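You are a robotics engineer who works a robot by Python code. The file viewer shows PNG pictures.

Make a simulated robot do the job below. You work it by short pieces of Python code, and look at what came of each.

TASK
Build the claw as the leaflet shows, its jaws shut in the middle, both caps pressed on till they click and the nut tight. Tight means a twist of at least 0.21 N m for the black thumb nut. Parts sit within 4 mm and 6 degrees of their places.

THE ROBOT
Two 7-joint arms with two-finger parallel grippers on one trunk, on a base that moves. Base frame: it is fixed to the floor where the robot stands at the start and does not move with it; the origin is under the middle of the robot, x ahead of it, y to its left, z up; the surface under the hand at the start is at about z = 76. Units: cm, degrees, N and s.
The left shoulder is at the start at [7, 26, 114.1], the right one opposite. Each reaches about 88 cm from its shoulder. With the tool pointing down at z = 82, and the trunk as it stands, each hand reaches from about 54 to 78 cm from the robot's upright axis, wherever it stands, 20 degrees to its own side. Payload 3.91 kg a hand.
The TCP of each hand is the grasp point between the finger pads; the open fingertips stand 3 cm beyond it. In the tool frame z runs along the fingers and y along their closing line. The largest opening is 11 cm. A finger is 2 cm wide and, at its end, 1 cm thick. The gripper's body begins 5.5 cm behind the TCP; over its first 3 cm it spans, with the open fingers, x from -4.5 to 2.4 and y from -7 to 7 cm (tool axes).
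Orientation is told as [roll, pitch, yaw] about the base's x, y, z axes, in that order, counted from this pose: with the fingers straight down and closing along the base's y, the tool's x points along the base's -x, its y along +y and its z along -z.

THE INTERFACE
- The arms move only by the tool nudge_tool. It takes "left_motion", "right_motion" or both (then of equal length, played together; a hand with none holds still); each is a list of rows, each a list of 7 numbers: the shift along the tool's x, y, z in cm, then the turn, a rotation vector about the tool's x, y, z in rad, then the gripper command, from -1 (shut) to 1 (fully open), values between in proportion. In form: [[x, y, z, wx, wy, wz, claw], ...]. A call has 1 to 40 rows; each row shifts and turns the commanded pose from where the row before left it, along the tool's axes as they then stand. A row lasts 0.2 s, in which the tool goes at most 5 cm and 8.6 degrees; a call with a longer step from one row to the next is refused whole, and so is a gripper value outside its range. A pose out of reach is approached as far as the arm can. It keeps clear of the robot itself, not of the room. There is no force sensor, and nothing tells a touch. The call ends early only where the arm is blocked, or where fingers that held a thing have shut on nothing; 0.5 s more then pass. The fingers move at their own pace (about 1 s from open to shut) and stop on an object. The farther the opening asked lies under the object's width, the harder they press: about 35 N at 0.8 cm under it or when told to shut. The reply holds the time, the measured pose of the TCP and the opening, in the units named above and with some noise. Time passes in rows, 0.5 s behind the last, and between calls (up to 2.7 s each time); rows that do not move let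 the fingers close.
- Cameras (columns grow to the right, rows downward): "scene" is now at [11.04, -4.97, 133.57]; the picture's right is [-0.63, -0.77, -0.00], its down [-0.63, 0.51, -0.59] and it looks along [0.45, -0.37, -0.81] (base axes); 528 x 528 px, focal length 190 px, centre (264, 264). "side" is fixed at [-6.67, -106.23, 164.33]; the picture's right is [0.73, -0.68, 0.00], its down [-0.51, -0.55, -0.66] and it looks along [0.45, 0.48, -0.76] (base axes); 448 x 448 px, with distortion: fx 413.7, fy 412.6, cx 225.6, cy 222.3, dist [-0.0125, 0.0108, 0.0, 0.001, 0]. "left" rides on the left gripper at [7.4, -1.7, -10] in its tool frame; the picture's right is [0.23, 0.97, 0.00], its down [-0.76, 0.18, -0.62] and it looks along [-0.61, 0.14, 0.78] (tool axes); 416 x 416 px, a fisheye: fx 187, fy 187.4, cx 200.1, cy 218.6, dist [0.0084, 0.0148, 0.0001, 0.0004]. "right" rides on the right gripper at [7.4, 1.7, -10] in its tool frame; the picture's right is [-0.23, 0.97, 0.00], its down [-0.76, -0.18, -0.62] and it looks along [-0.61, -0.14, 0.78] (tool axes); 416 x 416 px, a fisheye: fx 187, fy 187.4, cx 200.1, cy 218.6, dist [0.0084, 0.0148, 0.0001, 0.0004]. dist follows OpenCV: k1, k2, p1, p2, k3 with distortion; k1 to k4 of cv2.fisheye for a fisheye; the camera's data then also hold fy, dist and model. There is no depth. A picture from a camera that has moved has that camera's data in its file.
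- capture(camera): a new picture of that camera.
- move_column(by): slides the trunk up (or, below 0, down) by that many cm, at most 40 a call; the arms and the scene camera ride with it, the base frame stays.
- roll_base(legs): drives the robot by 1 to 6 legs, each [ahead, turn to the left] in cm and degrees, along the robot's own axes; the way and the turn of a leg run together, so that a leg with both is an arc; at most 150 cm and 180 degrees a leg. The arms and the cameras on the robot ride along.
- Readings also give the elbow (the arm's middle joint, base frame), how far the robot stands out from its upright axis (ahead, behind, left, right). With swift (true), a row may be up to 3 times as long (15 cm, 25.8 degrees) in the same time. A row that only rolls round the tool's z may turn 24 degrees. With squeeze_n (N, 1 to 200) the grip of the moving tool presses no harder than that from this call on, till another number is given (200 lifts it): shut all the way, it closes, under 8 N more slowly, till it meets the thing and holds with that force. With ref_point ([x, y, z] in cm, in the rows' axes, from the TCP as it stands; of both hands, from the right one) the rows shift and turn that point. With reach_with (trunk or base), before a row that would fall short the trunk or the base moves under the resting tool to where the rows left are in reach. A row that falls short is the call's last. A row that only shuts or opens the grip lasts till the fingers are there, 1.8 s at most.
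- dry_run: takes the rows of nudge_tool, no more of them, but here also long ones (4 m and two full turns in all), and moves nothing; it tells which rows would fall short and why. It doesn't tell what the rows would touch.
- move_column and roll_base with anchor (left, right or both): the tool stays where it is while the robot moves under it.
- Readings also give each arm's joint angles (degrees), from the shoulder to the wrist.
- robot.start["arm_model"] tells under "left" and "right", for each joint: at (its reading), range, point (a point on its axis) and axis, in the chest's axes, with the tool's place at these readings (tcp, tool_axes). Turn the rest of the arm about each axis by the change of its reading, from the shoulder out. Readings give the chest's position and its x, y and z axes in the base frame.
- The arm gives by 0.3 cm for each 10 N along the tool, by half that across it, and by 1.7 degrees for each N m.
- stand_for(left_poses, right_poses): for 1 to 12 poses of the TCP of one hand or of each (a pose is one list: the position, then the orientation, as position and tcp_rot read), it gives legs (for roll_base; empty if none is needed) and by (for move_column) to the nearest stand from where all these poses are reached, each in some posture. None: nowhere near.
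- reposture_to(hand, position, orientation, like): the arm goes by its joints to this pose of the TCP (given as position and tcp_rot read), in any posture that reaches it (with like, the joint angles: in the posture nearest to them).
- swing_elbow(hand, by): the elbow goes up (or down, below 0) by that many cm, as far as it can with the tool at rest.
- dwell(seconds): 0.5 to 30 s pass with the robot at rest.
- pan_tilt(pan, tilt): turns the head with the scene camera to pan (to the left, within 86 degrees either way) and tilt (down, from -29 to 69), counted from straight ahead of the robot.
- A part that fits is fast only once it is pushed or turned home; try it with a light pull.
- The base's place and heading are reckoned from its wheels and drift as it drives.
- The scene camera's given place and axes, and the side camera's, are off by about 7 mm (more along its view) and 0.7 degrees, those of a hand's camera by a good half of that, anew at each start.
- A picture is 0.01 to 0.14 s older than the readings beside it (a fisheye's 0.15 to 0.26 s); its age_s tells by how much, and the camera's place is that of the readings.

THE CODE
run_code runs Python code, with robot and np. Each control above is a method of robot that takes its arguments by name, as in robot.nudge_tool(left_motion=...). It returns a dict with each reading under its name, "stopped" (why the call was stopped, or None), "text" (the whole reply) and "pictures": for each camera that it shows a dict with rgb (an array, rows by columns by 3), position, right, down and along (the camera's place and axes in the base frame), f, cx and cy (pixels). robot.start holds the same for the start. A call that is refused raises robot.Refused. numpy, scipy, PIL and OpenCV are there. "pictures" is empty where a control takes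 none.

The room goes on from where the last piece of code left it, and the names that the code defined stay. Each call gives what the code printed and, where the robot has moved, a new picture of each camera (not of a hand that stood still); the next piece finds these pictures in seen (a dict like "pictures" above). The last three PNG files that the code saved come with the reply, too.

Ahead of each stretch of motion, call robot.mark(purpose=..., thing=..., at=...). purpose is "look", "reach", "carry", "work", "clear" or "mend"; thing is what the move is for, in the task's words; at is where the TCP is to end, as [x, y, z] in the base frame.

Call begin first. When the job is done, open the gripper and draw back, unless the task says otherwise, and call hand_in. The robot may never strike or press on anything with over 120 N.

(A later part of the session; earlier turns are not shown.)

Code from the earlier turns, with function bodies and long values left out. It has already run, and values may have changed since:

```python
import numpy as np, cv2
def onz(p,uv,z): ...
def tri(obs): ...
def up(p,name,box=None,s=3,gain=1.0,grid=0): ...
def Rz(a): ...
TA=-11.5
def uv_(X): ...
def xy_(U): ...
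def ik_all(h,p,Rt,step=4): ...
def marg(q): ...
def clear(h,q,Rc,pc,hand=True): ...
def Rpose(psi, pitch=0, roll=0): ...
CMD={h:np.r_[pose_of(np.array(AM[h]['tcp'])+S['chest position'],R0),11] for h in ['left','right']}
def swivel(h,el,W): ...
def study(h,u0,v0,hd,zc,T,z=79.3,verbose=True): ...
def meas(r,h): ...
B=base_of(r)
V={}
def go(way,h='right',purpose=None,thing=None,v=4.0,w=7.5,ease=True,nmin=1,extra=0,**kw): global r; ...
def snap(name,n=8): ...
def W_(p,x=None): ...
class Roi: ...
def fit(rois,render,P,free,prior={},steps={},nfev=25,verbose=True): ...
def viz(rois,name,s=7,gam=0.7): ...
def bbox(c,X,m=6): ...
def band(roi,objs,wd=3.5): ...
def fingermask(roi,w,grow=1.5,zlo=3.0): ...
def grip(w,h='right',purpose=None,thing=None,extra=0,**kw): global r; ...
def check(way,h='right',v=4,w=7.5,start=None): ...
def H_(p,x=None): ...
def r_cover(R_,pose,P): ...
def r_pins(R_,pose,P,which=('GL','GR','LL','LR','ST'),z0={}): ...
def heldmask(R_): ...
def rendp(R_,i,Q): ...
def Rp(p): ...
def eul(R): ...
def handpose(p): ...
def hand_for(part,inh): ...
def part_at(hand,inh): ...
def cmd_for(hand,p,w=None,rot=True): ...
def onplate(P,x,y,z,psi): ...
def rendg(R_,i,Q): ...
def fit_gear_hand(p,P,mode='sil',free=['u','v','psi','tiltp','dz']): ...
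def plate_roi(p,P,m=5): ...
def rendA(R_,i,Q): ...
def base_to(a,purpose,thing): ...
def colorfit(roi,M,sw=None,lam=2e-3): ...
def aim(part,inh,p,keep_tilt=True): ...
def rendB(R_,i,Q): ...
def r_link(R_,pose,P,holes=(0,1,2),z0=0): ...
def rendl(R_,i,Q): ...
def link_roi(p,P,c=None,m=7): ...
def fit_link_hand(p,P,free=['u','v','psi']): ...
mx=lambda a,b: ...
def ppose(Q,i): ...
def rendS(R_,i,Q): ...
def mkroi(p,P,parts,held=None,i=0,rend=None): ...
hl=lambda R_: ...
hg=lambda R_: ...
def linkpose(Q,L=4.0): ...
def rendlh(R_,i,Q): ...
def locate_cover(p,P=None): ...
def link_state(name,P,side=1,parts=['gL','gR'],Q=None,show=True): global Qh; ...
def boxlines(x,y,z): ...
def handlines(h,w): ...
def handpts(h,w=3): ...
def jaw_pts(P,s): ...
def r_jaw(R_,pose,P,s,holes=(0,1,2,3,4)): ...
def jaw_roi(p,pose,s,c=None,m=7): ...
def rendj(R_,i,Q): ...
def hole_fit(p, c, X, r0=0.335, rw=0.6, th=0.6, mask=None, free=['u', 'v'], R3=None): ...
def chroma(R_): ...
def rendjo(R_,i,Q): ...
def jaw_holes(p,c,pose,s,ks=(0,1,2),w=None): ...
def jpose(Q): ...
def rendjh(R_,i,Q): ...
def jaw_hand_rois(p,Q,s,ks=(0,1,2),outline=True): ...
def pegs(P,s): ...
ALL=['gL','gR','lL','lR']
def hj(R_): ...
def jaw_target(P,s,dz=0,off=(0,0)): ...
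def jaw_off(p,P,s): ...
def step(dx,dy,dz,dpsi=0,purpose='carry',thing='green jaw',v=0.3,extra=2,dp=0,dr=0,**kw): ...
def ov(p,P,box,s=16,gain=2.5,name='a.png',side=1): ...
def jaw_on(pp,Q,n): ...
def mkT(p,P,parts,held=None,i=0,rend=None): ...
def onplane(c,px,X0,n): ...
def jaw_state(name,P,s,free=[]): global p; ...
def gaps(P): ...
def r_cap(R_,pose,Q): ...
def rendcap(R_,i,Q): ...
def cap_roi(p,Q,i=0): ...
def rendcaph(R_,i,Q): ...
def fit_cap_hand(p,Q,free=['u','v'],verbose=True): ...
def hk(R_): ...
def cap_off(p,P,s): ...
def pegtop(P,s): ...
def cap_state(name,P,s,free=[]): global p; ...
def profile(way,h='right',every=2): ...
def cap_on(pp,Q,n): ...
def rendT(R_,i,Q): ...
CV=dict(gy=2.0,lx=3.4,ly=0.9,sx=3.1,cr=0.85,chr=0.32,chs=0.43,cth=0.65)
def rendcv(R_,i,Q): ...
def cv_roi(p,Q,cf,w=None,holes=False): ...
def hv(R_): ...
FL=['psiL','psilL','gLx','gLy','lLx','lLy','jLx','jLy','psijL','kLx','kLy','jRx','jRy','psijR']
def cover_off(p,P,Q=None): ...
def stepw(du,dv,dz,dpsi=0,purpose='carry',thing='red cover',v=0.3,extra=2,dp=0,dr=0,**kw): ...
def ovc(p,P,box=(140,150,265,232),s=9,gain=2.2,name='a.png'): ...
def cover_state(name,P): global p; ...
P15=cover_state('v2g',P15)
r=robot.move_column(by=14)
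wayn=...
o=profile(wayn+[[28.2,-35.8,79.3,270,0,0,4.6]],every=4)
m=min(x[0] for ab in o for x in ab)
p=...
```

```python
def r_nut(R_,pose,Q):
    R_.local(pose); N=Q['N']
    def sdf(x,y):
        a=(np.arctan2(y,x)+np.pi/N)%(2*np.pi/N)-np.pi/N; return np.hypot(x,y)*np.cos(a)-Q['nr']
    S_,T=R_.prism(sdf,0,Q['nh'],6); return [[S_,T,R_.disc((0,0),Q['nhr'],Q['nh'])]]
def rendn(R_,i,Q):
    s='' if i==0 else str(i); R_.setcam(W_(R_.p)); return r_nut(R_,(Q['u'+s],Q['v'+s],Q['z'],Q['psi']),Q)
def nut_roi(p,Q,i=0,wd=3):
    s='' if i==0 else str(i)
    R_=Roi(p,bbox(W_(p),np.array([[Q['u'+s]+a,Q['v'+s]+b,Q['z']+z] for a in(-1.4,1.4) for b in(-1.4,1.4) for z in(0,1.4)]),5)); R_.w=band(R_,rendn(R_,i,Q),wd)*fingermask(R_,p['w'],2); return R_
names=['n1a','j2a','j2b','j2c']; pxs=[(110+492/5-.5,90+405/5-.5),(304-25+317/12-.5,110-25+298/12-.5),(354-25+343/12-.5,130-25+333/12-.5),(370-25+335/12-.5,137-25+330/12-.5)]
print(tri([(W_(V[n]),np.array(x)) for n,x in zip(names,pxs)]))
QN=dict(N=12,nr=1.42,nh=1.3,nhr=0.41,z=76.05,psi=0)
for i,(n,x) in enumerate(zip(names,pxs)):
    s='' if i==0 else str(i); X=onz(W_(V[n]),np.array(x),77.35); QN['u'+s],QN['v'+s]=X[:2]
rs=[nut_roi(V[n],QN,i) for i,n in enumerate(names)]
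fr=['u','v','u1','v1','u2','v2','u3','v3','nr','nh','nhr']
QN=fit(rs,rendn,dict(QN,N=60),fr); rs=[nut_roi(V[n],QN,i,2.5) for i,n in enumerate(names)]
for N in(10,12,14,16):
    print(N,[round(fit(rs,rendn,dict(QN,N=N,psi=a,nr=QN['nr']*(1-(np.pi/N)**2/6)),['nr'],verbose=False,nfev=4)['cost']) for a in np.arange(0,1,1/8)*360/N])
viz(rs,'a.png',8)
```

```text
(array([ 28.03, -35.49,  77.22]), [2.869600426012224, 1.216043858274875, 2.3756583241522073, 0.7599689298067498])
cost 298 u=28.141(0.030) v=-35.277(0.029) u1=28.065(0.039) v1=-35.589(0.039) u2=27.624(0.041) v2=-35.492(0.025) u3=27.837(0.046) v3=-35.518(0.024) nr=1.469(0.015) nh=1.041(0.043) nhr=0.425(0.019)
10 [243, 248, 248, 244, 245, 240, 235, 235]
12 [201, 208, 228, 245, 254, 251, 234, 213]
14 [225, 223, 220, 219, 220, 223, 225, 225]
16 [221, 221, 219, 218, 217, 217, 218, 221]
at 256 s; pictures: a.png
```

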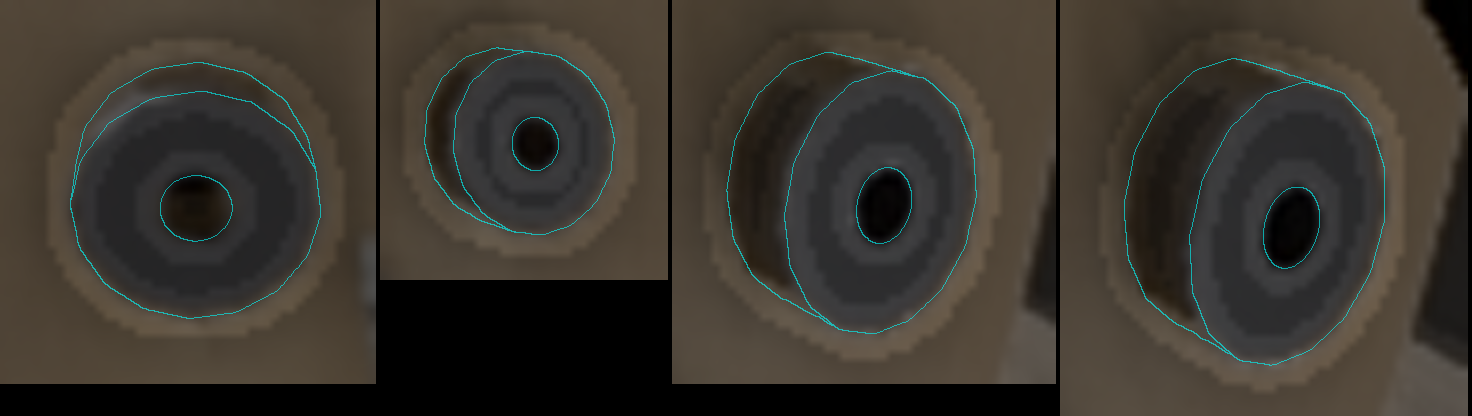

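```python
QN=fit(rs,rendn,dict(QN,N=12,psi=0.5,nr=1.45),fr+['psi'])
t=cmd_for([QN['u'],QN['v'],79.32,270+QN['psi'],0,0],p,3.9); print(t)
way=[t+[0,0,1.4,0,0,0,0.5],t]
if check(way):
    go(way,purpose='reach',thing='black thumb nut',v=1.2,extra=2); p=snap('n1b',12); up(p,'a.png',(150,140,260,240),8,gain=2.2)
    Q=dict(QN)
    for it in range(3):
        R_=nut_roi(p,Q); Q=fit([R_],rendn,Q,['u','v']+(['z','psi'] if it>1 else []))
        h_=handpose(p); print(h_,'nut bottom in hand',Rp(h_).T@(np.array([Q['u'],Q['v'],Q['z']])-h_[:3]))
    print(clear('right',np.array(r['right_joint angles']),Rz(B[2]),np.array([B[0],B[1],r['chest position'][2]])))
```

```text
cost 200 u=28.142(0.030) v=-35.287(0.029) u1=28.052(0.039) v1=-35.591(0.039) u2=27.599(0.039) v2=-35.486(0.025) u3=27.807(0.043) v3=-35.511(0.024) nr=1.454(0.015) nh=1.016(0.041) nhr=0.426(0.020) psi=0.352(1.670)
[ 28.82 -35.83  78.71 269.63   0.19   0.74   3.9 ]
arm (np.float64(5.2), 'gear', [29.0, -36.0, 79.0]) hand (np.float64(3.5), 'gear', [29.0, -36.0, 79.0]) q [  51.   -8. -131.   93.  -59.  -41.  -75.] (2, 'every row is in reach')
8 rows; stopped None t 258.1 cmd [ 28.82 -35.83  78.71 269.63   0.19   0.74   3.9 ] err [-0.89  0.22  0.5   0.47 -0.19 -0.84] w 3.94 q [48.1, -5.4, -125.3, 94.1, -62.6, -43.6, -78.1] zc 139.89
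n1b cam-derived err [-0.7, 0.538, 0.425, 0.496, -0.271, -0.939]
cost 75 u=28.105(0.028) v=-35.266(0.022)
[ 28.12 -35.29  79.14 -89.87  -0.08  -0.2 ] nut bottom in hand [-0.02 -0.   -3.09]
cost 75 u=28.105(0.028) v=-35.266(0.022)
[ 28.12 -35.29  79.14 -89.87  -0.08  -0.2 ] nut bottom in hand [-0.02 -0.   -3.09]
cost 75 u=28.110(0.034) v=-35.231(0.094) z=76.105(0.150) psi=0.343(3.037)
[ 28.12 -35.29  79.14 -89.87  -0.08  -0.2 ] nut bottom in hand [-0.06  0.   -3.03]
((np.float64(4.843797028659813), 'gear'), (np.float64(3.784176341912806), 'gear'))
at 258 s; pictures: scene, right, side, a.png
```

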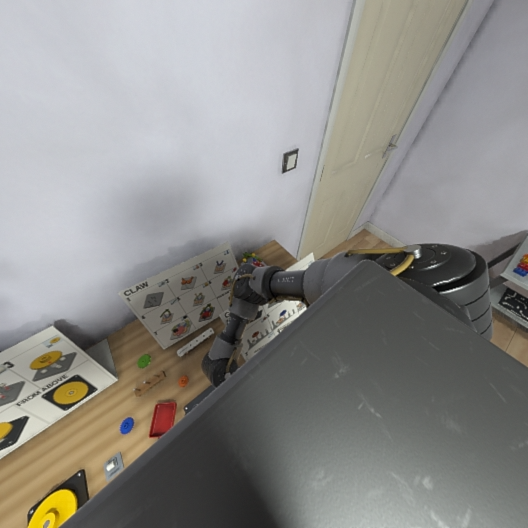

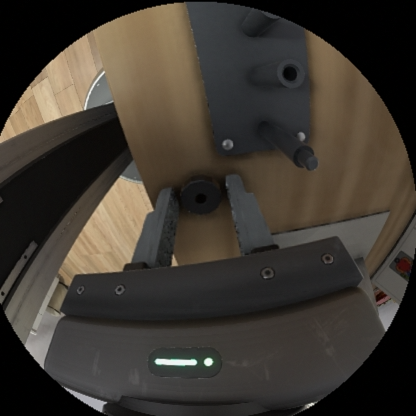

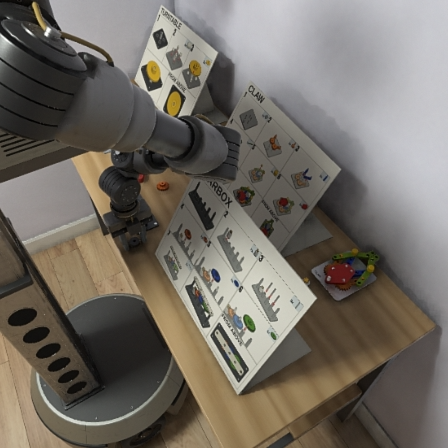

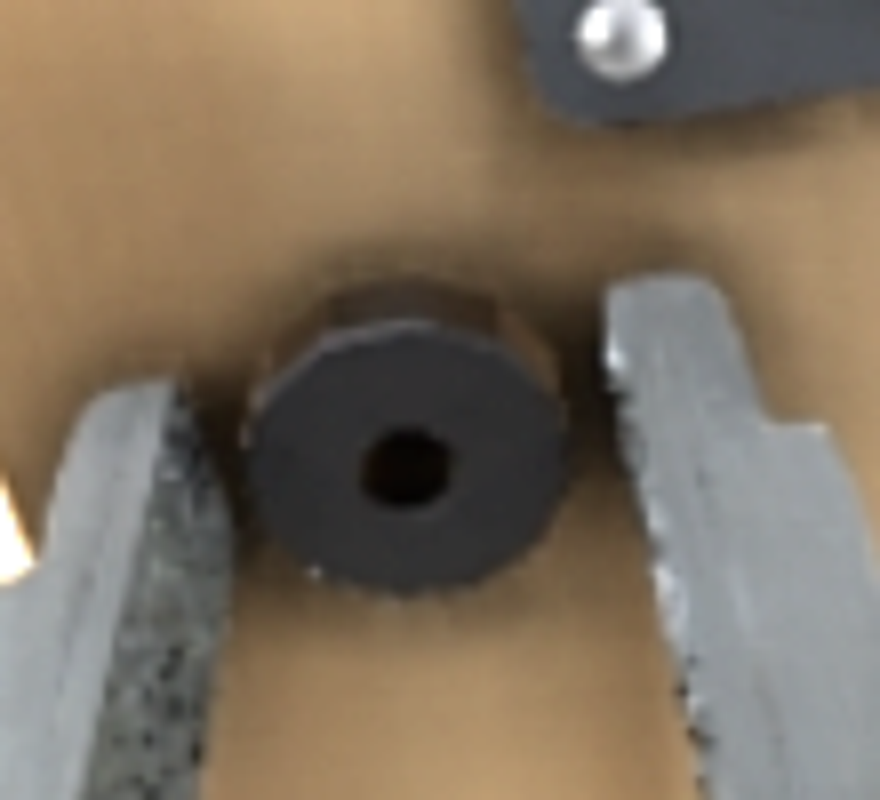

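```python
c=CMD['right']+[0,0,0.08,0,0,0,0]; c[6]=3.4
go([c],purpose='reach',thing='black thumb nut',ease=False,squeeze_n=200)
grip(0,purpose='reach',thing='black thumb nut',extra=1)
p=snap('n1c',12); up(p,'a.png',(150,140,260,240),8,gain=2.2); h_=handpose(p); print(h_)
def rendnh(R_,i,Q): R_.setcam(H_(R_.p)); return r_nut(R_,jpose(Q),Q)
def fit_nut_hand(p,Q,free=['u','v'],verbose=True):
    for it in range(2):
        R_=Roi(p,(172,165,230,225)); R_.w=band(R_,rendnh(R_,0,Q),3)*fingermask(R_,2.8,1.0)
        Q=fit([R_],rendnh,Q,free,verbose=verbose and it==1)
    return Q,R_
QH=dict(N=12,nr=1.454,nh=1.02,nhr=0.426,u=0,v=0,z=76.05-h_[2],psi=0,tiltp=-h_[4],tiltr=0)
QH,R_=fit_nut_hand(p,QH); viz([R_],'b.png',10)
```

```text
1 rows; stopped None t 258.7 cmd [ 28.82 -35.83  78.79 269.63   0.19   0.74   3.4 ] err [-0.85  0.27  0.5   0.47 -0.19 -0.84] w 3.44 q [48.2, -5.4, -125.2, 94.2, -62.9, -43.5, -77.8] zc 139.89
grip 2.81 None 259.5 [  -0.83    0.3     0.49 -359.53   -0.09   -0.84]
n1c cam-derived err [-0.683, 0.492, 0.339, 0.426, -0.147, -0.881]
[ 28.14 -35.34  79.13 -89.94   0.04  -0.14]
cost 89 u=-0.061(0.023) v=-0.046(0.033)
at 260 s; pictures: scene, right, side, a.png, b.png
```

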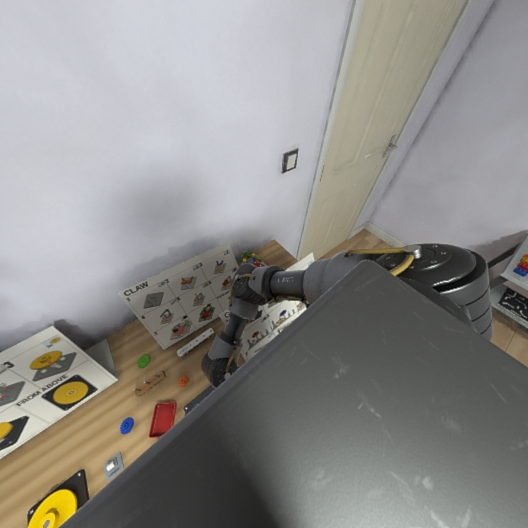

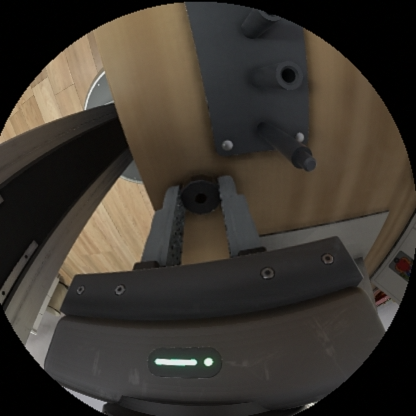

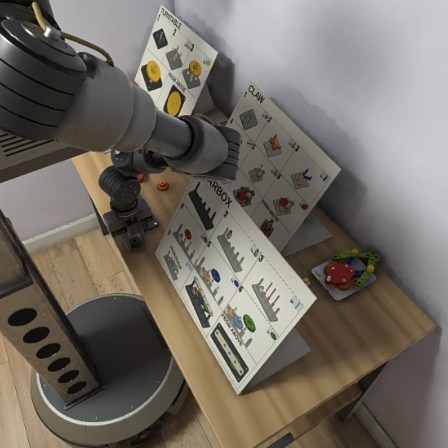

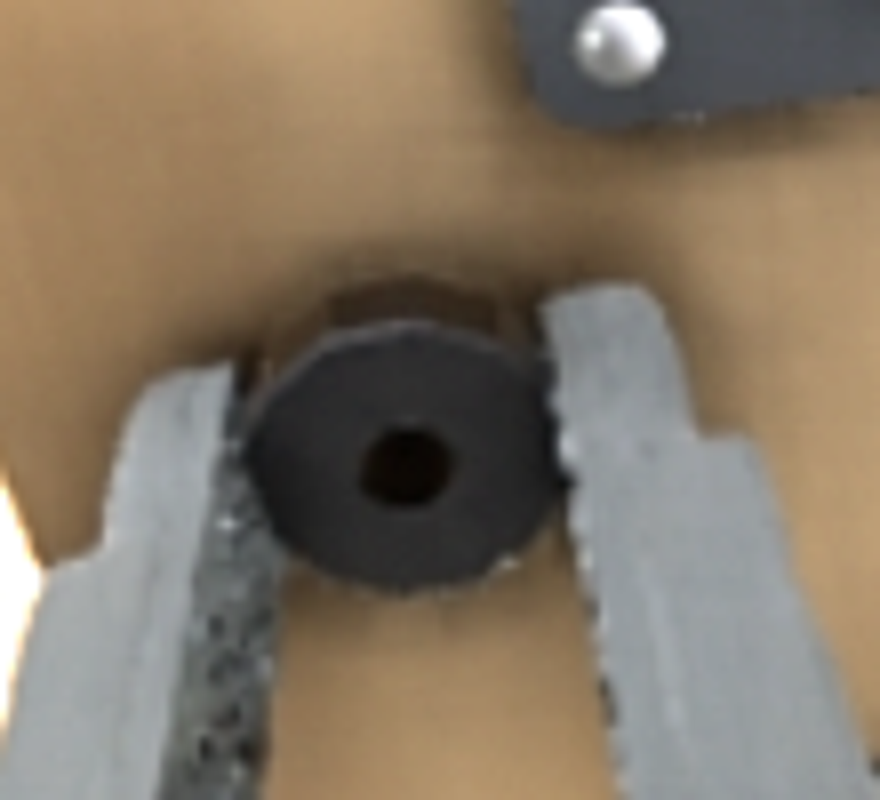

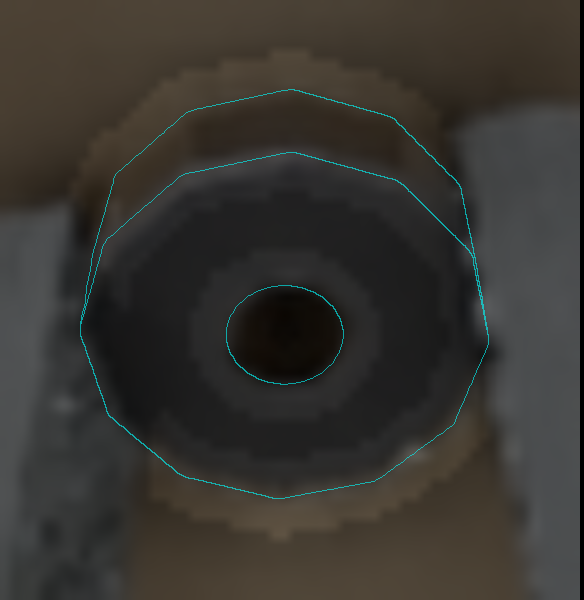

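```python
c0=CMD['right'].copy(); st=onplate(P15,-3.1,0,2.8,0)[:3]; print(st)
t=np.r_[st+[0,0,3.2+1.8]+[0.15,-0.75,0.3],290,0.3,0.85,0]; print(t)
way=[c0+[0,0.1,3,0,0,0,0],[30,-34.6,88.5,270,0,0.5,0],[37.5,-31.8,99,272,0,0.5,0],[50.7,-36.5,104.7,276,0,0.5,0],[57,-52,105,280,0,0.5,0],[60,-69.5,101,285,0.3,0.7,0],t+[-1,-1.7,8,-2,0,0,0],t]
o=profile(way,every=5); m=min(x[0] for ab in o for x in ab); print(m)
if check(way) and m>2.0:
    go(way,purpose='carry',thing='black thumb nut',extra=3); p=snap('n2a',12); up(p,'a.png',(130,90,350,250),5,gain=1.8)
    print([l for l in r['text'].split('\n') if 'allow' in l])
```

```text
[ 63.41 -72.37  79.62]
[ 63.56 -73.12  84.92 290.     0.3    0.85   0.  ]
[ 29. -36.  80. 270.] 5.0 gear | 3.7 gear [  49.   -6. -125.   95.  -64.  -44.  -76.]
[ 30. -34.  89. 270.] 11.4 gear | 6.8 gear [  61.  -12. -122.  110.  -76.  -35.  -54.]
[ 35. -32.  97. 271.] 13.3 gear | 8.7 gear [  76.  -13. -115.  115.  -76.  -22.  -53.]
[ 44. -33. 102. 274.] 12.9 gear | 7.2 gear [  85.   -6. -109.  111.  -75.  -12.  -67.]
[ 52. -38. 105. 277.] 13.8 gear | 3.6 gear [  89.    4. -108.  106.  -73.   -6.  -86.]
[ 56. -47. 105. 279.] 15.2 gear | 6.1 gear [  91.   18. -110.  107.  -70.   -5. -100.]
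[ 58. -56. 105. 281.] 16.3 gear | 8.6 gear [  93.   31. -113.  106.  -68.   -4. -117.]
[ 59. -66. 103. 284.] 15.5 wall | 7.6 claw [  92.   41. -117.  101.  -64.   -4. -135.]
[ 62. -74.  97. 287.] 13.8 wall | 9.6 claw [  86.   44. -121.   86.  -56.   -1. -155.]
[ 63. -74.  87. 289.] 10.5 claw | 5.4 claw [  75.   36. -123.   66.  -46.    3. -164.]
[ 64. -73.  85. 290.] 8.9 claw | 3.8 claw [  72.   33. -124.   62.  -43.    5. -164.]
3.6240470395164266
arm (np.float64(5.0), 'gear', [29.0, -36.0, 80.0]) hand (np.float64(3.6), 'gear', [52.0, -38.0, 105.0]) q [  72.   33. -124.   62.  -43.    5. -164.] (24, 'every row is in reach')
28 rows; stopped None t 265.2 cmd [ 63.56 -73.12  84.92 290.     0.3    0.85   0.  ] err [-0.53  0.52 -0.23  0.6  -0.5  -0.35] w 2.81 q [72.8, 32.5, -127.0, 62.7, -41.6, 5.8, -162.8] zc 139.85
n2a cam-derived err [-0.458, 0.709, -0.05, 0.716, -0.522, -0.46]
["right joints allow a turn about the tool's z of: [360.0, -20.0]"]
at 265 s; pictures: scene, right, side, a.png
```

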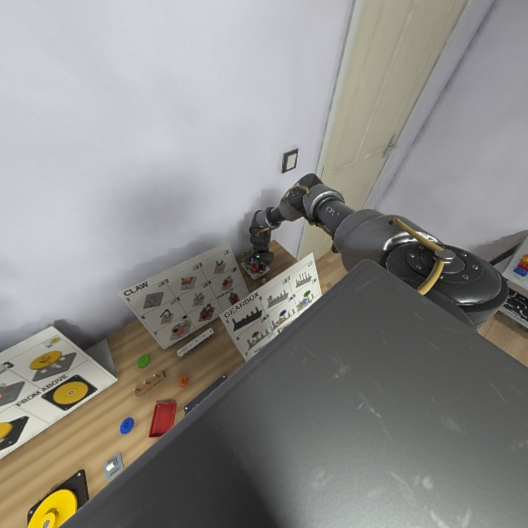

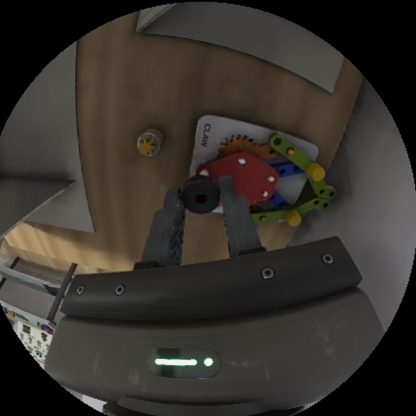

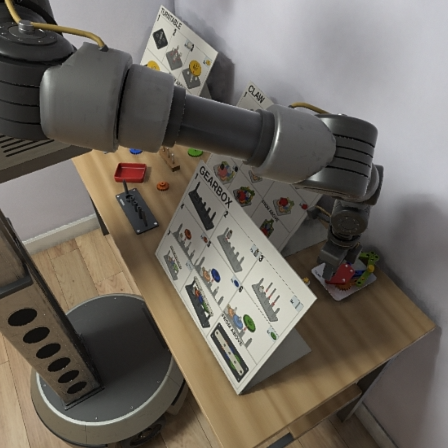

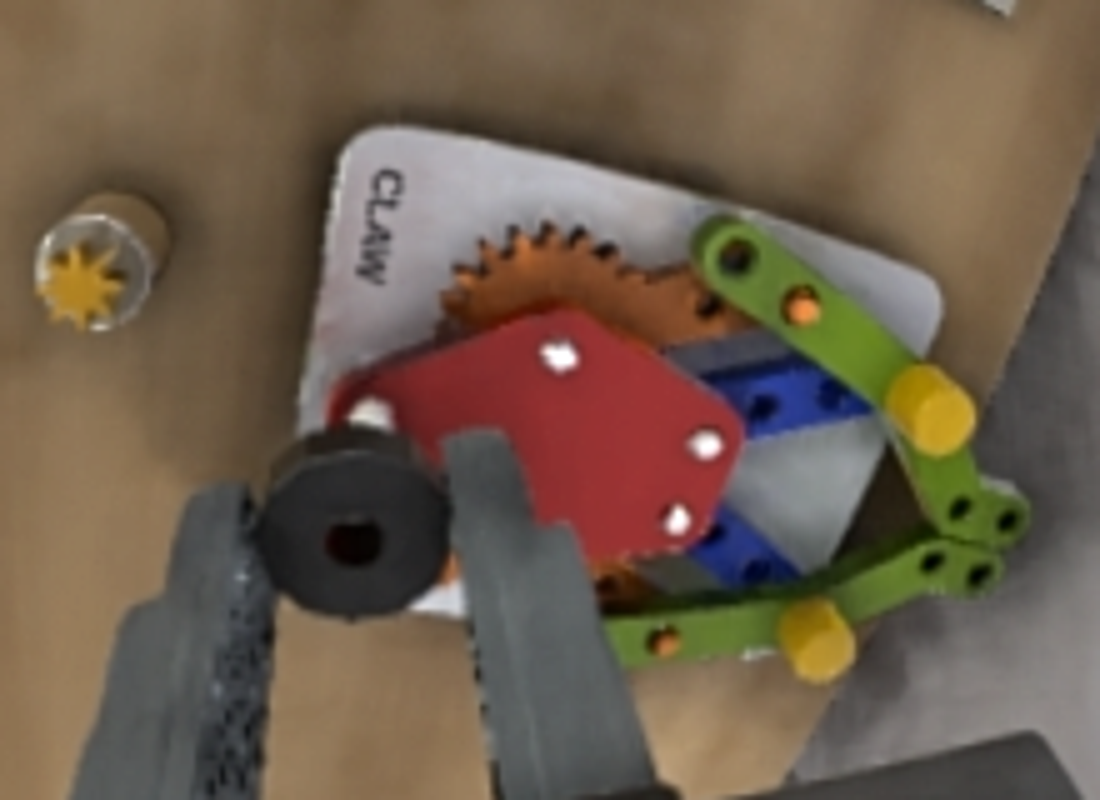

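```python
rendT1=rendT
def rendT(R_,i,Q):
    o=rendT1(R_,i,Q); pp=ppose(Q,i)
    if 'cv' in R_.parts:
        npin=len(r_pins(R_,(pp['u'],pp['v'],pp['z'],pp['psi']),Q)); o=o[:-2-npin]+o[-2:]
        o.append(r_cover(R_,onplate(pp,Q['cvx'],Q['cvy'],Q['cvz'],Q['psicv']),dict(CV,cth=0.75))[0][:2])
        R_.local((pp['u'],pp['v'],pp['z'],pp['psi']))
        o.append([np.max([R_.cyl(q,0.285,Q['cvz'],1.78) for q in[(0,2),(0,-2),(3.4,.9),(3.4,-.9)]],0)])
        o.append([R_.cyl((-3.1,0),0.39,Q['cvz'],2.75)])
    return o
PARTS=ALL+['jL','jR','kL','kR','cv']
def hn(R_): return r_nut(R_,jpose(QH),QH)
QH.update(z=-3.17,v=0); Qa,R1=fit_nut_hand(p,QH); Qb,R2=fit_nut_hand(p,QH,['u','v','z','nh']); viz([R1,R2],'b.png',9)
P=dict(P15,cvx=0,cvy=0,cvz=1.62,psicv=0,u=66.4)
for it in range(4):
    R_=mkT(p,P,PARTS,hn); P=fit([R_],rendT,P,['u','v','z','psi'],verbose=it==3)
FC=['cvx','cvy','psicv','kRx','kRy']
P16=fit([R_],rendT,P,['u','v','z','psi']+FL+FC,prior={k:(P[k],0.03 if not k.startswith('psi') else 0.5) for k in FL+FC}); viz([R_],'a.png',6); gaps(P16)
QH=dict(Qa,v=0.0)
def nut_off(p,P):
    cp=part_at(handpose(p),jpose(QH)); d=cp[:3]-onplate(P,-3.1,0,2.8,0)[:3]
    print('nut bottom - stud top (u,v,z)',np.round(d,3).tolist(),'psi rel plate %.2f'%((cp[3]-P['psi'])%360),'plate psi %.2f'%P['psi'],'tilt',cp[4:]); return d
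nut_off(p,P); nut_off(p,P16)
```

```text
cost 315 u=-0.002(0.013) v=-0.022(0.017)
cost 239 u=0.040(0.123) v=-0.022(0.028) z=-3.149(0.267) nh=0.912(0.110)
cost 1397 u=66.510(0.008) v=-72.464(0.006) z=76.894(0.015) psi=-2.207(0.063)
cost 1339 u=66.494(0.010) v=-72.459(0.007) z=76.918(0.017) psi=-2.121(0.092) psiL=25.511(0.261) psilL=26.253(0.415) gLx=0.019(0.014) gLy=-0.043(0.012) lLx=0.011(0.025) lLy=-0.019(0.022) jLx=4.263(0.017) jLy=4.064(0.015) psijL=-17.438(0.214) kLx=7.709(0.021) kLy=2.983(0.021) jRx=4.291(0.023) jRy=-4.025(0.021) psijR=17.534(0.249) cvx=0.012(0.022) cvy=-0.014(0.019) psicv=0.125(0.403) kRx=7.750(0.023) kRy=-2.931(0.024)
left face y [np.float64(0.06), np.float64(0.07)] right face y [np.float64(-0.01), np.float64(-0.02)]
nut bottom - stud top (u,v,z) [-0.294, -0.041, 2.007] psi rel plate 292.92 plate psi -2.21 tilt [-0.27  0.39]
nut bottom - stud top (u,v,z) [-0.278, -0.041, 1.983] psi rel plate 292.84 plate psi -2.12 tilt [-0.27  0.39]
at 265 s; pictures: b.png, a.png
```

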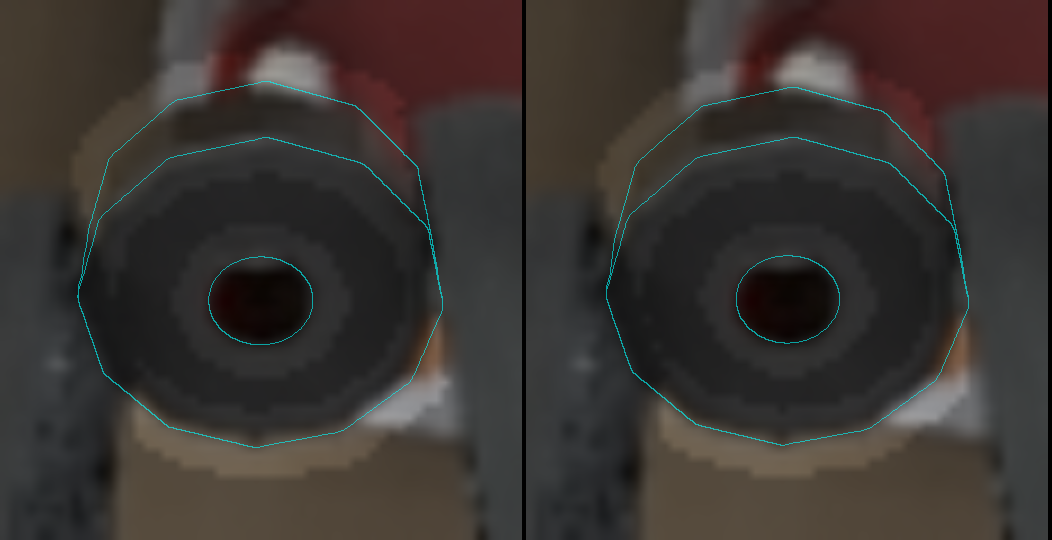

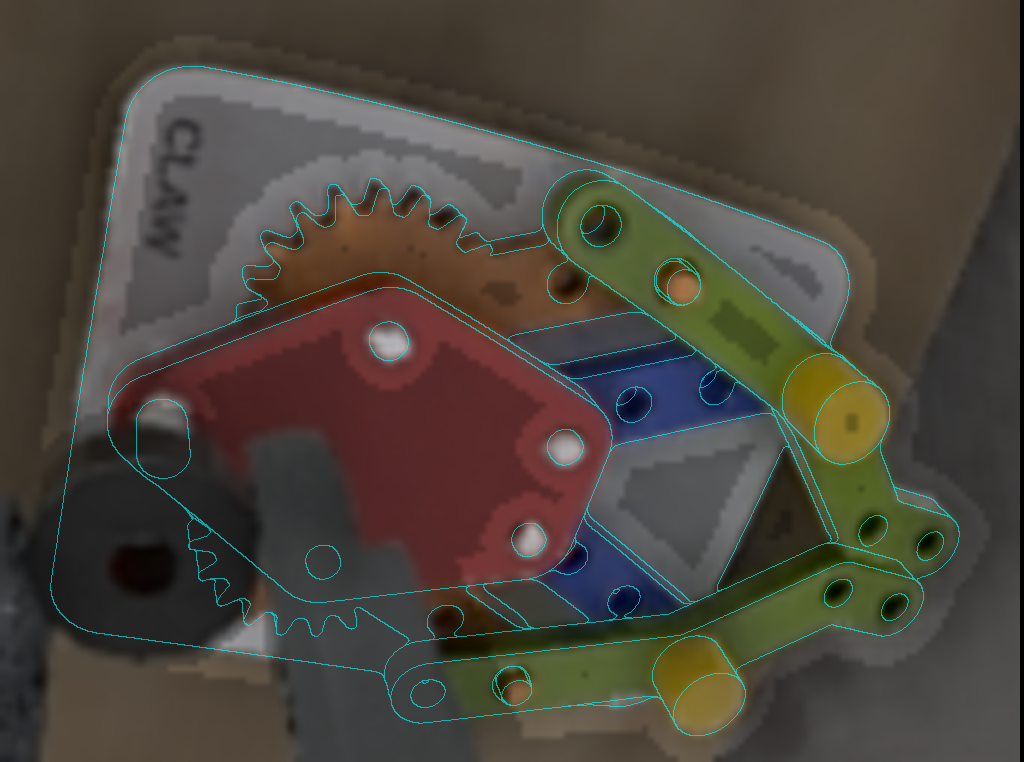

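```python
def nut_state(name,P,psi0=None):
    global p
    p=snap(name,10)
    for it in range(3):
        R_=mkT(p,P,PARTS,hn); P=fit([R_],rendT,P,['u','v','z','psi'],verbose=it==2)
    p['d']=nut_off(p,P); p['P']=P; up(p,'a.png',(90,70,350,290),4,gain=1.8); return P
stepw(0.25,0.02,-1.7,thing='black thumb nut',v=0.45,dp=0.25,dr=-0.35)
P16=nut_state('n2b',P16)
```

```text
6 rows; stopped None t 266.5 cmd [ 63.81 -73.1   83.22 290.     0.55   0.5    0.  ] err [-0.64  0.56 -0.24  0.6  -0.55 -0.5 ] w 2.81 q [70.4, 30.1, -127.4, 57.6, -40.6, 7.7, -163.5] zc 139.85
n2b cam-derived err [-0.497, 0.704, -0.21, 0.666, -0.598, -0.395]
cost 1432 u=66.371(0.007) v=-72.581(0.006) z=76.763(0.011) psi=-2.218(0.056)
nut bottom - stud top (u,v,z) [0.044, 0.076, 0.278] psi rel plate 292.88 plate psi -2.22 tilt [-0.09  0.1 ]
at 267 s; pictures: scene, right, side, a.png
```

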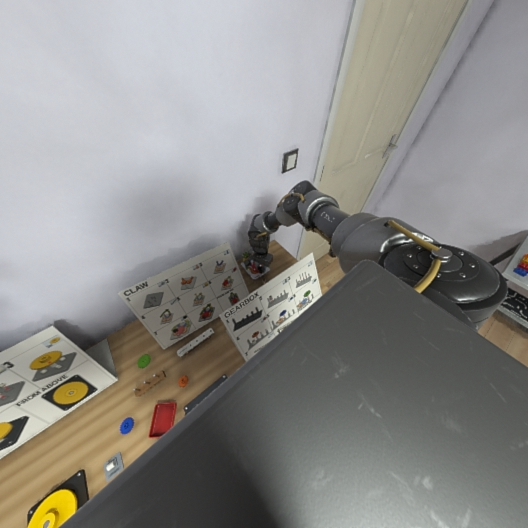

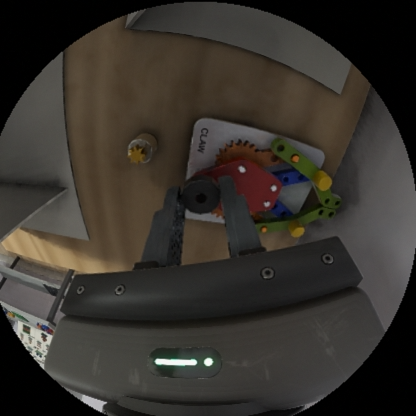

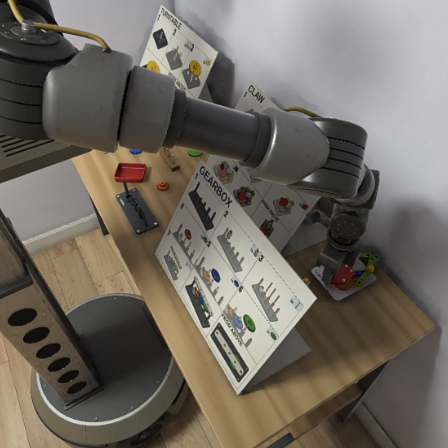

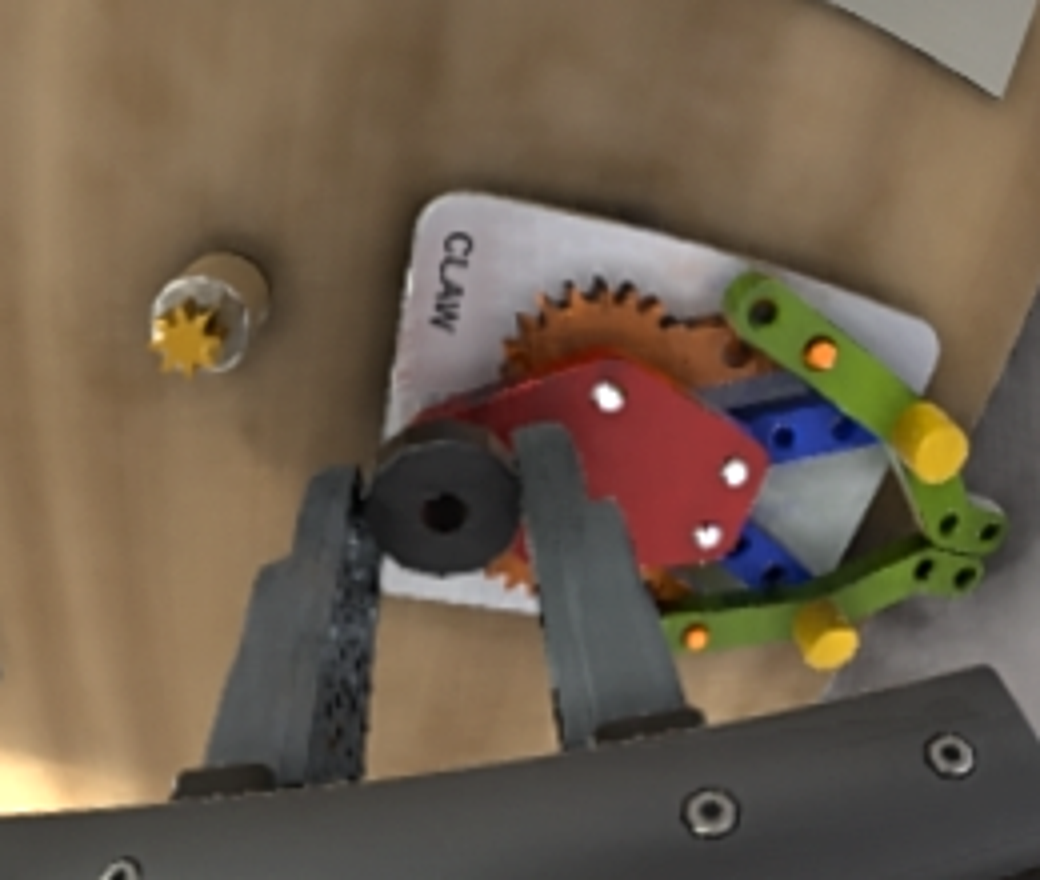

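```python
stepw(-0.02,-0.035,-0.22,thing='black thumb nut',v=0.12)
P16=nut_state('n2c',P16)
```

```text
4 rows; stopped None t 267.4 cmd [ 63.79 -73.13  83.   290.     0.55   0.5    0.  ] err [-0.46  0.6  -0.21  0.6  -0.55 -0.5 ] w 2.81 q [70.1, 29.8, -127.5, 57.0, -40.5, 7.9, -163.6] zc 139.85
n2c cam-derived err [-0.375, 0.861, -0.145, 0.616, -0.478, -0.412]
cost 1513 u=66.493(0.007) v=-72.475(0.006) z=76.877(0.011) psi=-2.258(0.055)
nut bottom - stud top (u,v,z) [0.026, 0.083, 0.009] psi rel plate 292.87 plate psi -2.26 tilt [0.03 0.09]
at 267 s; pictures: scene, side, a.png
```

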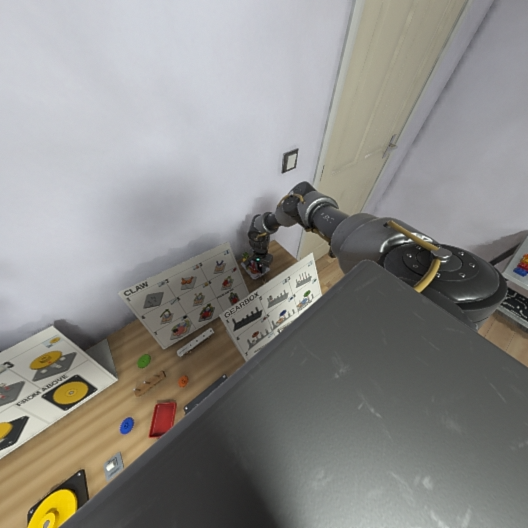

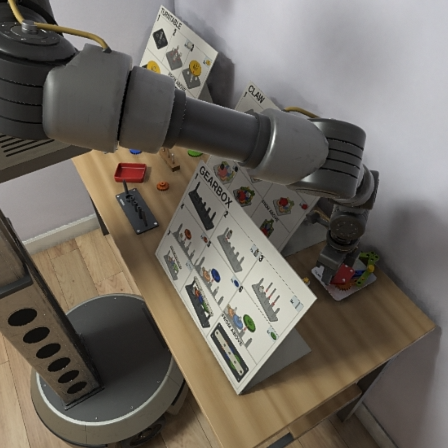

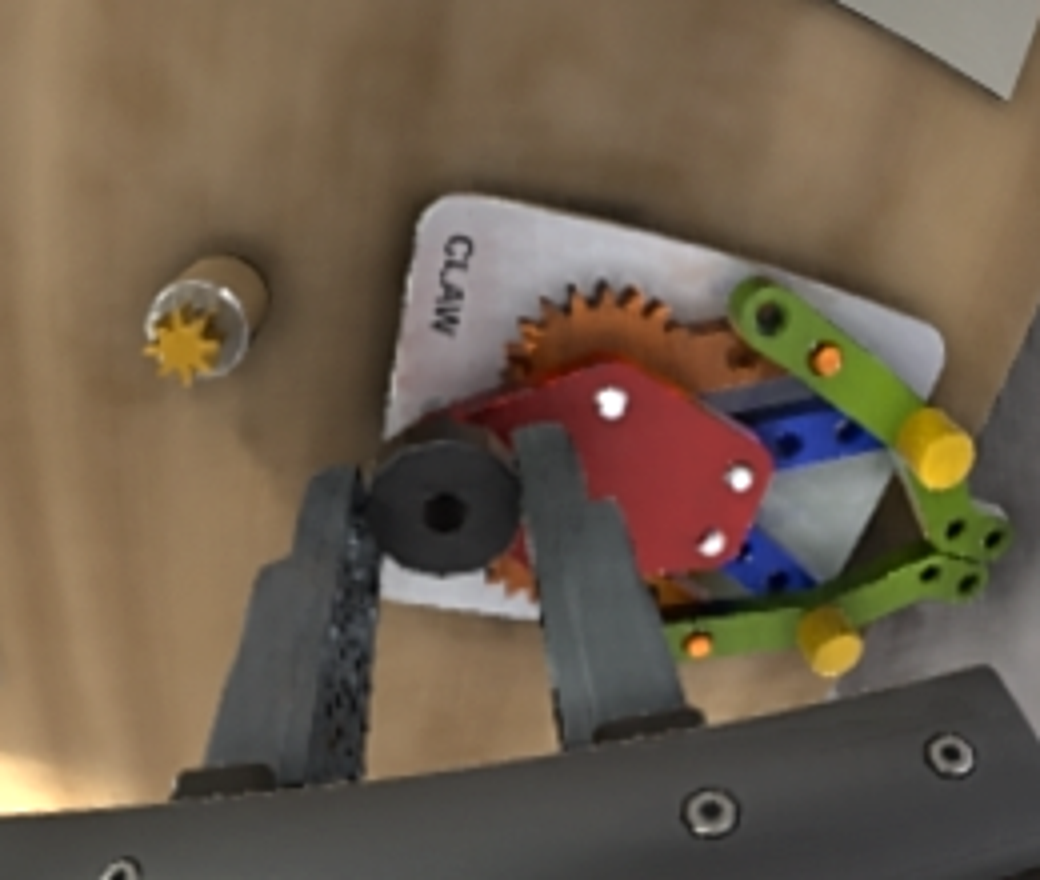

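```python
c=CMD['right']+[-0.005,-0.05,0,0,0,0,0]
go([c],purpose='carry',thing='black thumb nut',ease=False,extra=1)
P16=nut_state('n2d',P16)
if np.hypot(*p['d'][:2])<0.055:
    stepw(0,0,-0.35,thing='black thumb nut',v=0.09); P16=nut_state('n2e',P16)
```

```text
2 rows; stopped None t 268.0 cmd [ 63.79 -73.18  83.   290.     0.55   0.5    0.  ] err [-0.4   0.6  -0.2   0.6  -0.55 -0.5 ] w 2.81 q [70.0, 29.8, -127.5, 56.8, -40.4, 8.1, -163.8] zc 139.85
n2d cam-derived err [-0.378, 0.792, -0.205, 0.565, -0.562, -0.427]
cost 1537 u=66.482(0.007) v=-72.583(0.006) z=76.802(0.011) psi=-2.353(0.055)
nut bottom - stud top (u,v,z) [0.027, 0.071, 0.024] psi rel plate 292.92 plate psi -2.35 tilt [-0.06  0.07]
at 268 s; pictures: scene, side, a.png
```

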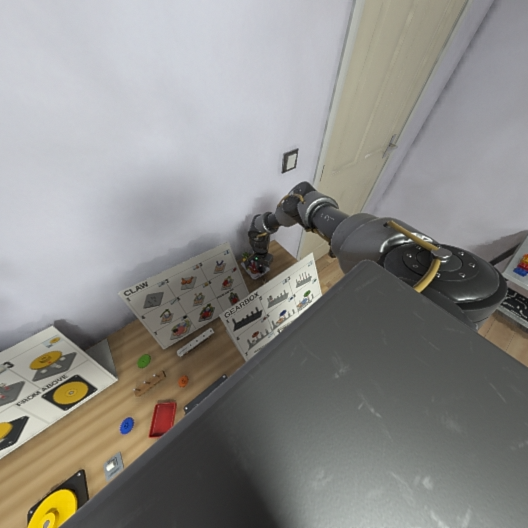

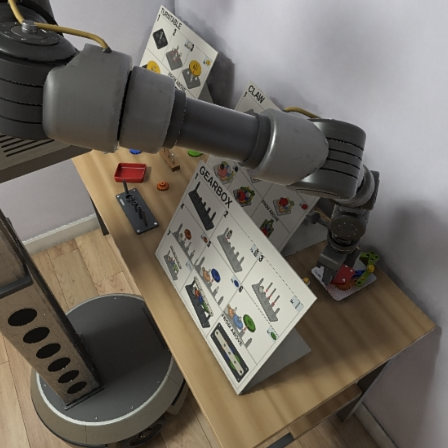

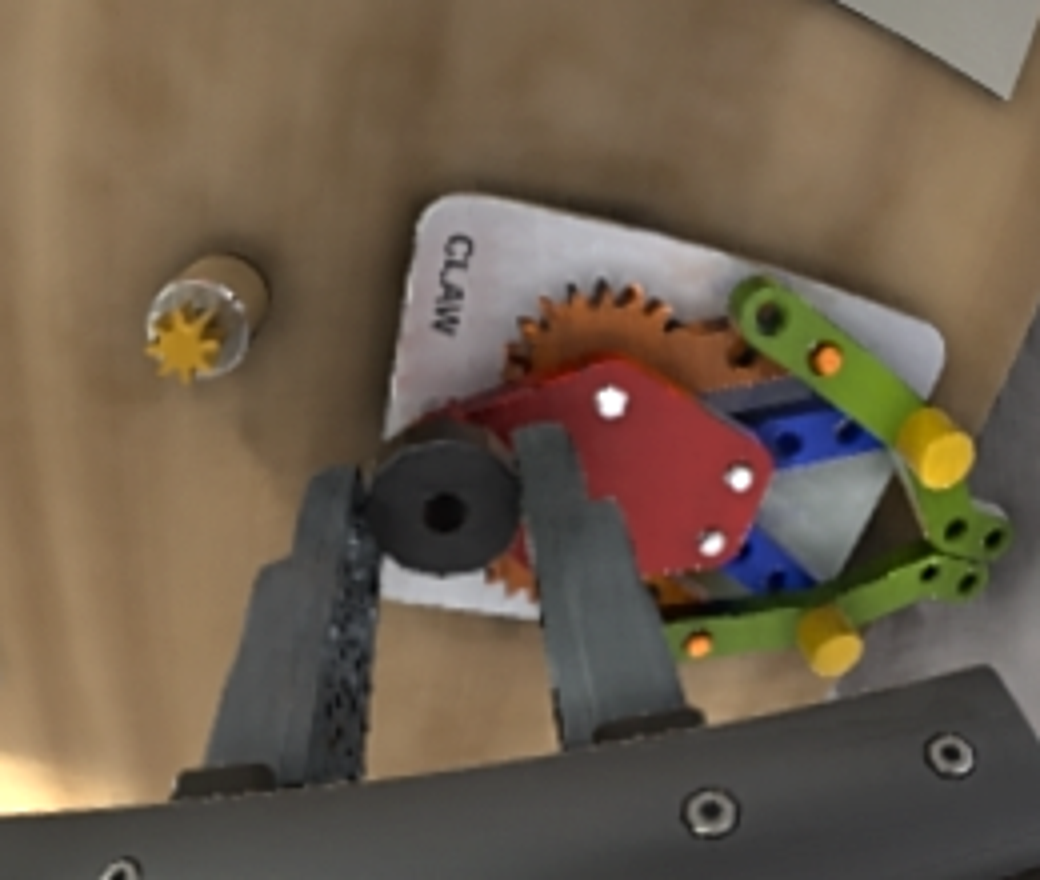

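```python
c=CMD['right']+[-0.01,-0.04,0,0,0,0,0]
go([c],purpose='carry',thing='black thumb nut',ease=False,extra=1)
P16=nut_state('n2d',P16)
if np.hypot(*p['d'][:2])<0.06:
    stepw(0,0,-0.35,thing='black thumb nut',v=0.09); P16=nut_state('n2e',P16)
```

```text
2 rows; stopped None t 268.4 cmd [ 63.78 -73.22  83.   290.     0.55   0.5    0.  ] err [-0.39  0.64 -0.2   0.6  -0.55 -0.5 ] w 2.81 q [70.0, 29.8, -127.5, 56.8, -40.4, 8.0, -163.7] zc 139.85
n2d cam-derived err [-0.37, 0.839, -0.203, 0.552, -0.545, -0.422]
cost 1533 u=66.466(0.007) v=-72.446(0.005) z=76.838(0.011) psi=-2.347(0.056)
nut bottom - stud top (u,v,z) [0.041, -0.059, -0.01] psi rel plate 292.90 plate psi -2.35 tilt [-0.04  0.08]
at 268 s; pictures: scene, side, a.png
```

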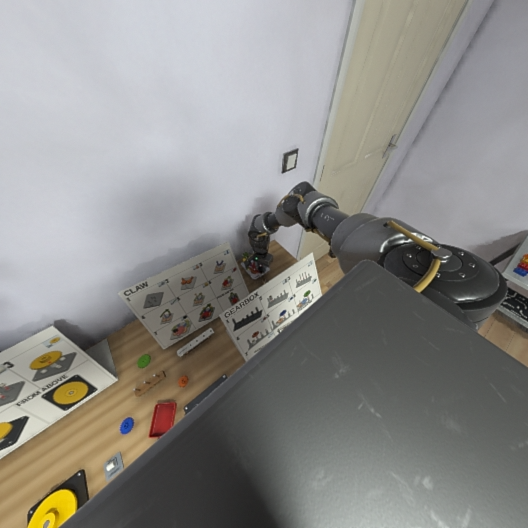

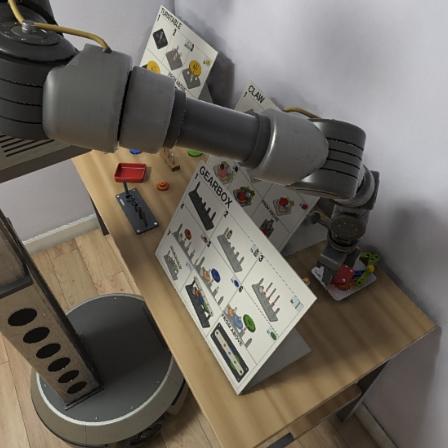

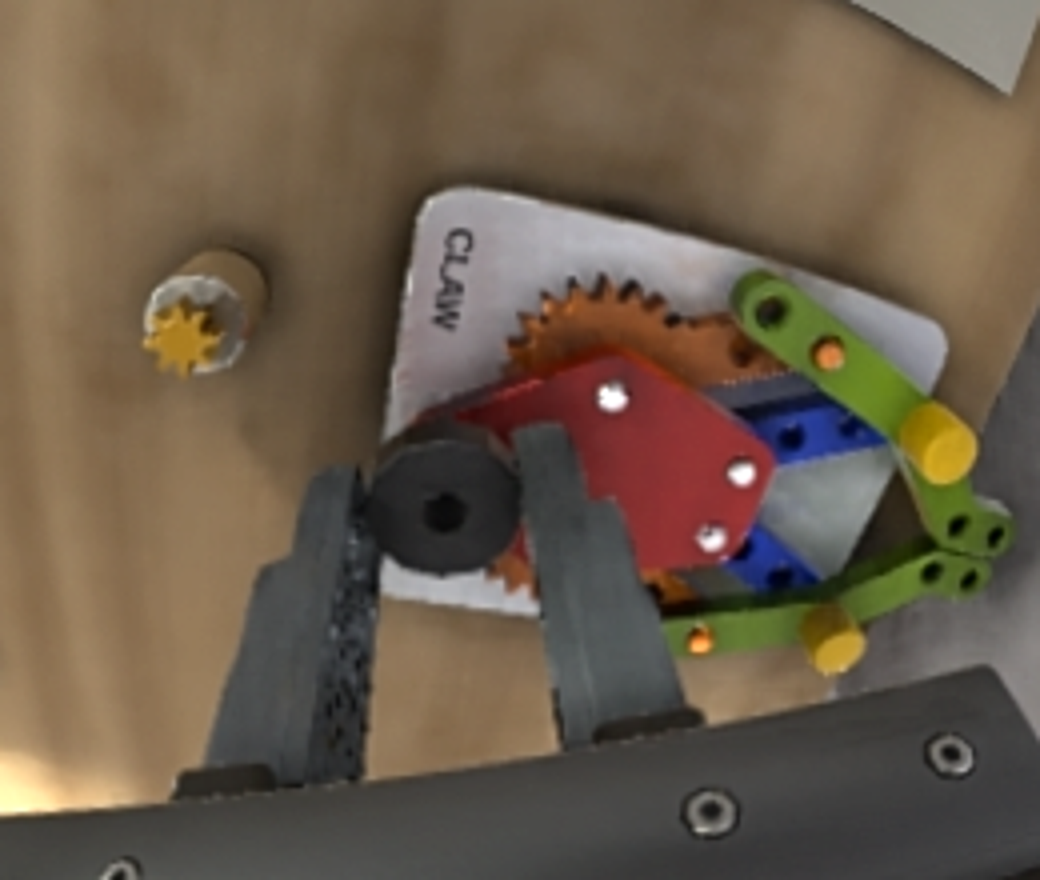

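```python
stepw(-0.015,0.01,-0.35,thing='black thumb nut',v=0.09); P16=nut_state('n2e',P16); Qa,R1=fit_nut_hand(p,QH); up(p,'b.png',(170,165,235,225),12,gain=2.5)
```

```text
6 rows; stopped None t 269.7 cmd [ 63.76 -73.21  82.65 290.     0.55   0.5    0.  ] err [-0.36  0.55  0.06  0.6  -0.35 -0.3 ] w 2.81 q [69.8, 29.8, -127.5, 56.6, -40.2, 7.9, -163.8] zc 139.94
n2e cam-derived err [-0.283, 0.783, -0.011, 0.58, -0.414, -0.28]
cost 1575 u=66.535(0.007) v=-72.479(0.005) z=76.784(0.010) psi=-2.309(0.055)
nut bottom - stud top (u,v,z) [0.054, -0.073, -0.113] psi rel plate 292.89 plate psi -2.31 tilt [0.09 0.22]
cost 154 u=-0.013(0.012) v=-0.000(0.019)
at 270 s; pictures: scene, side, a.png, b.png
```

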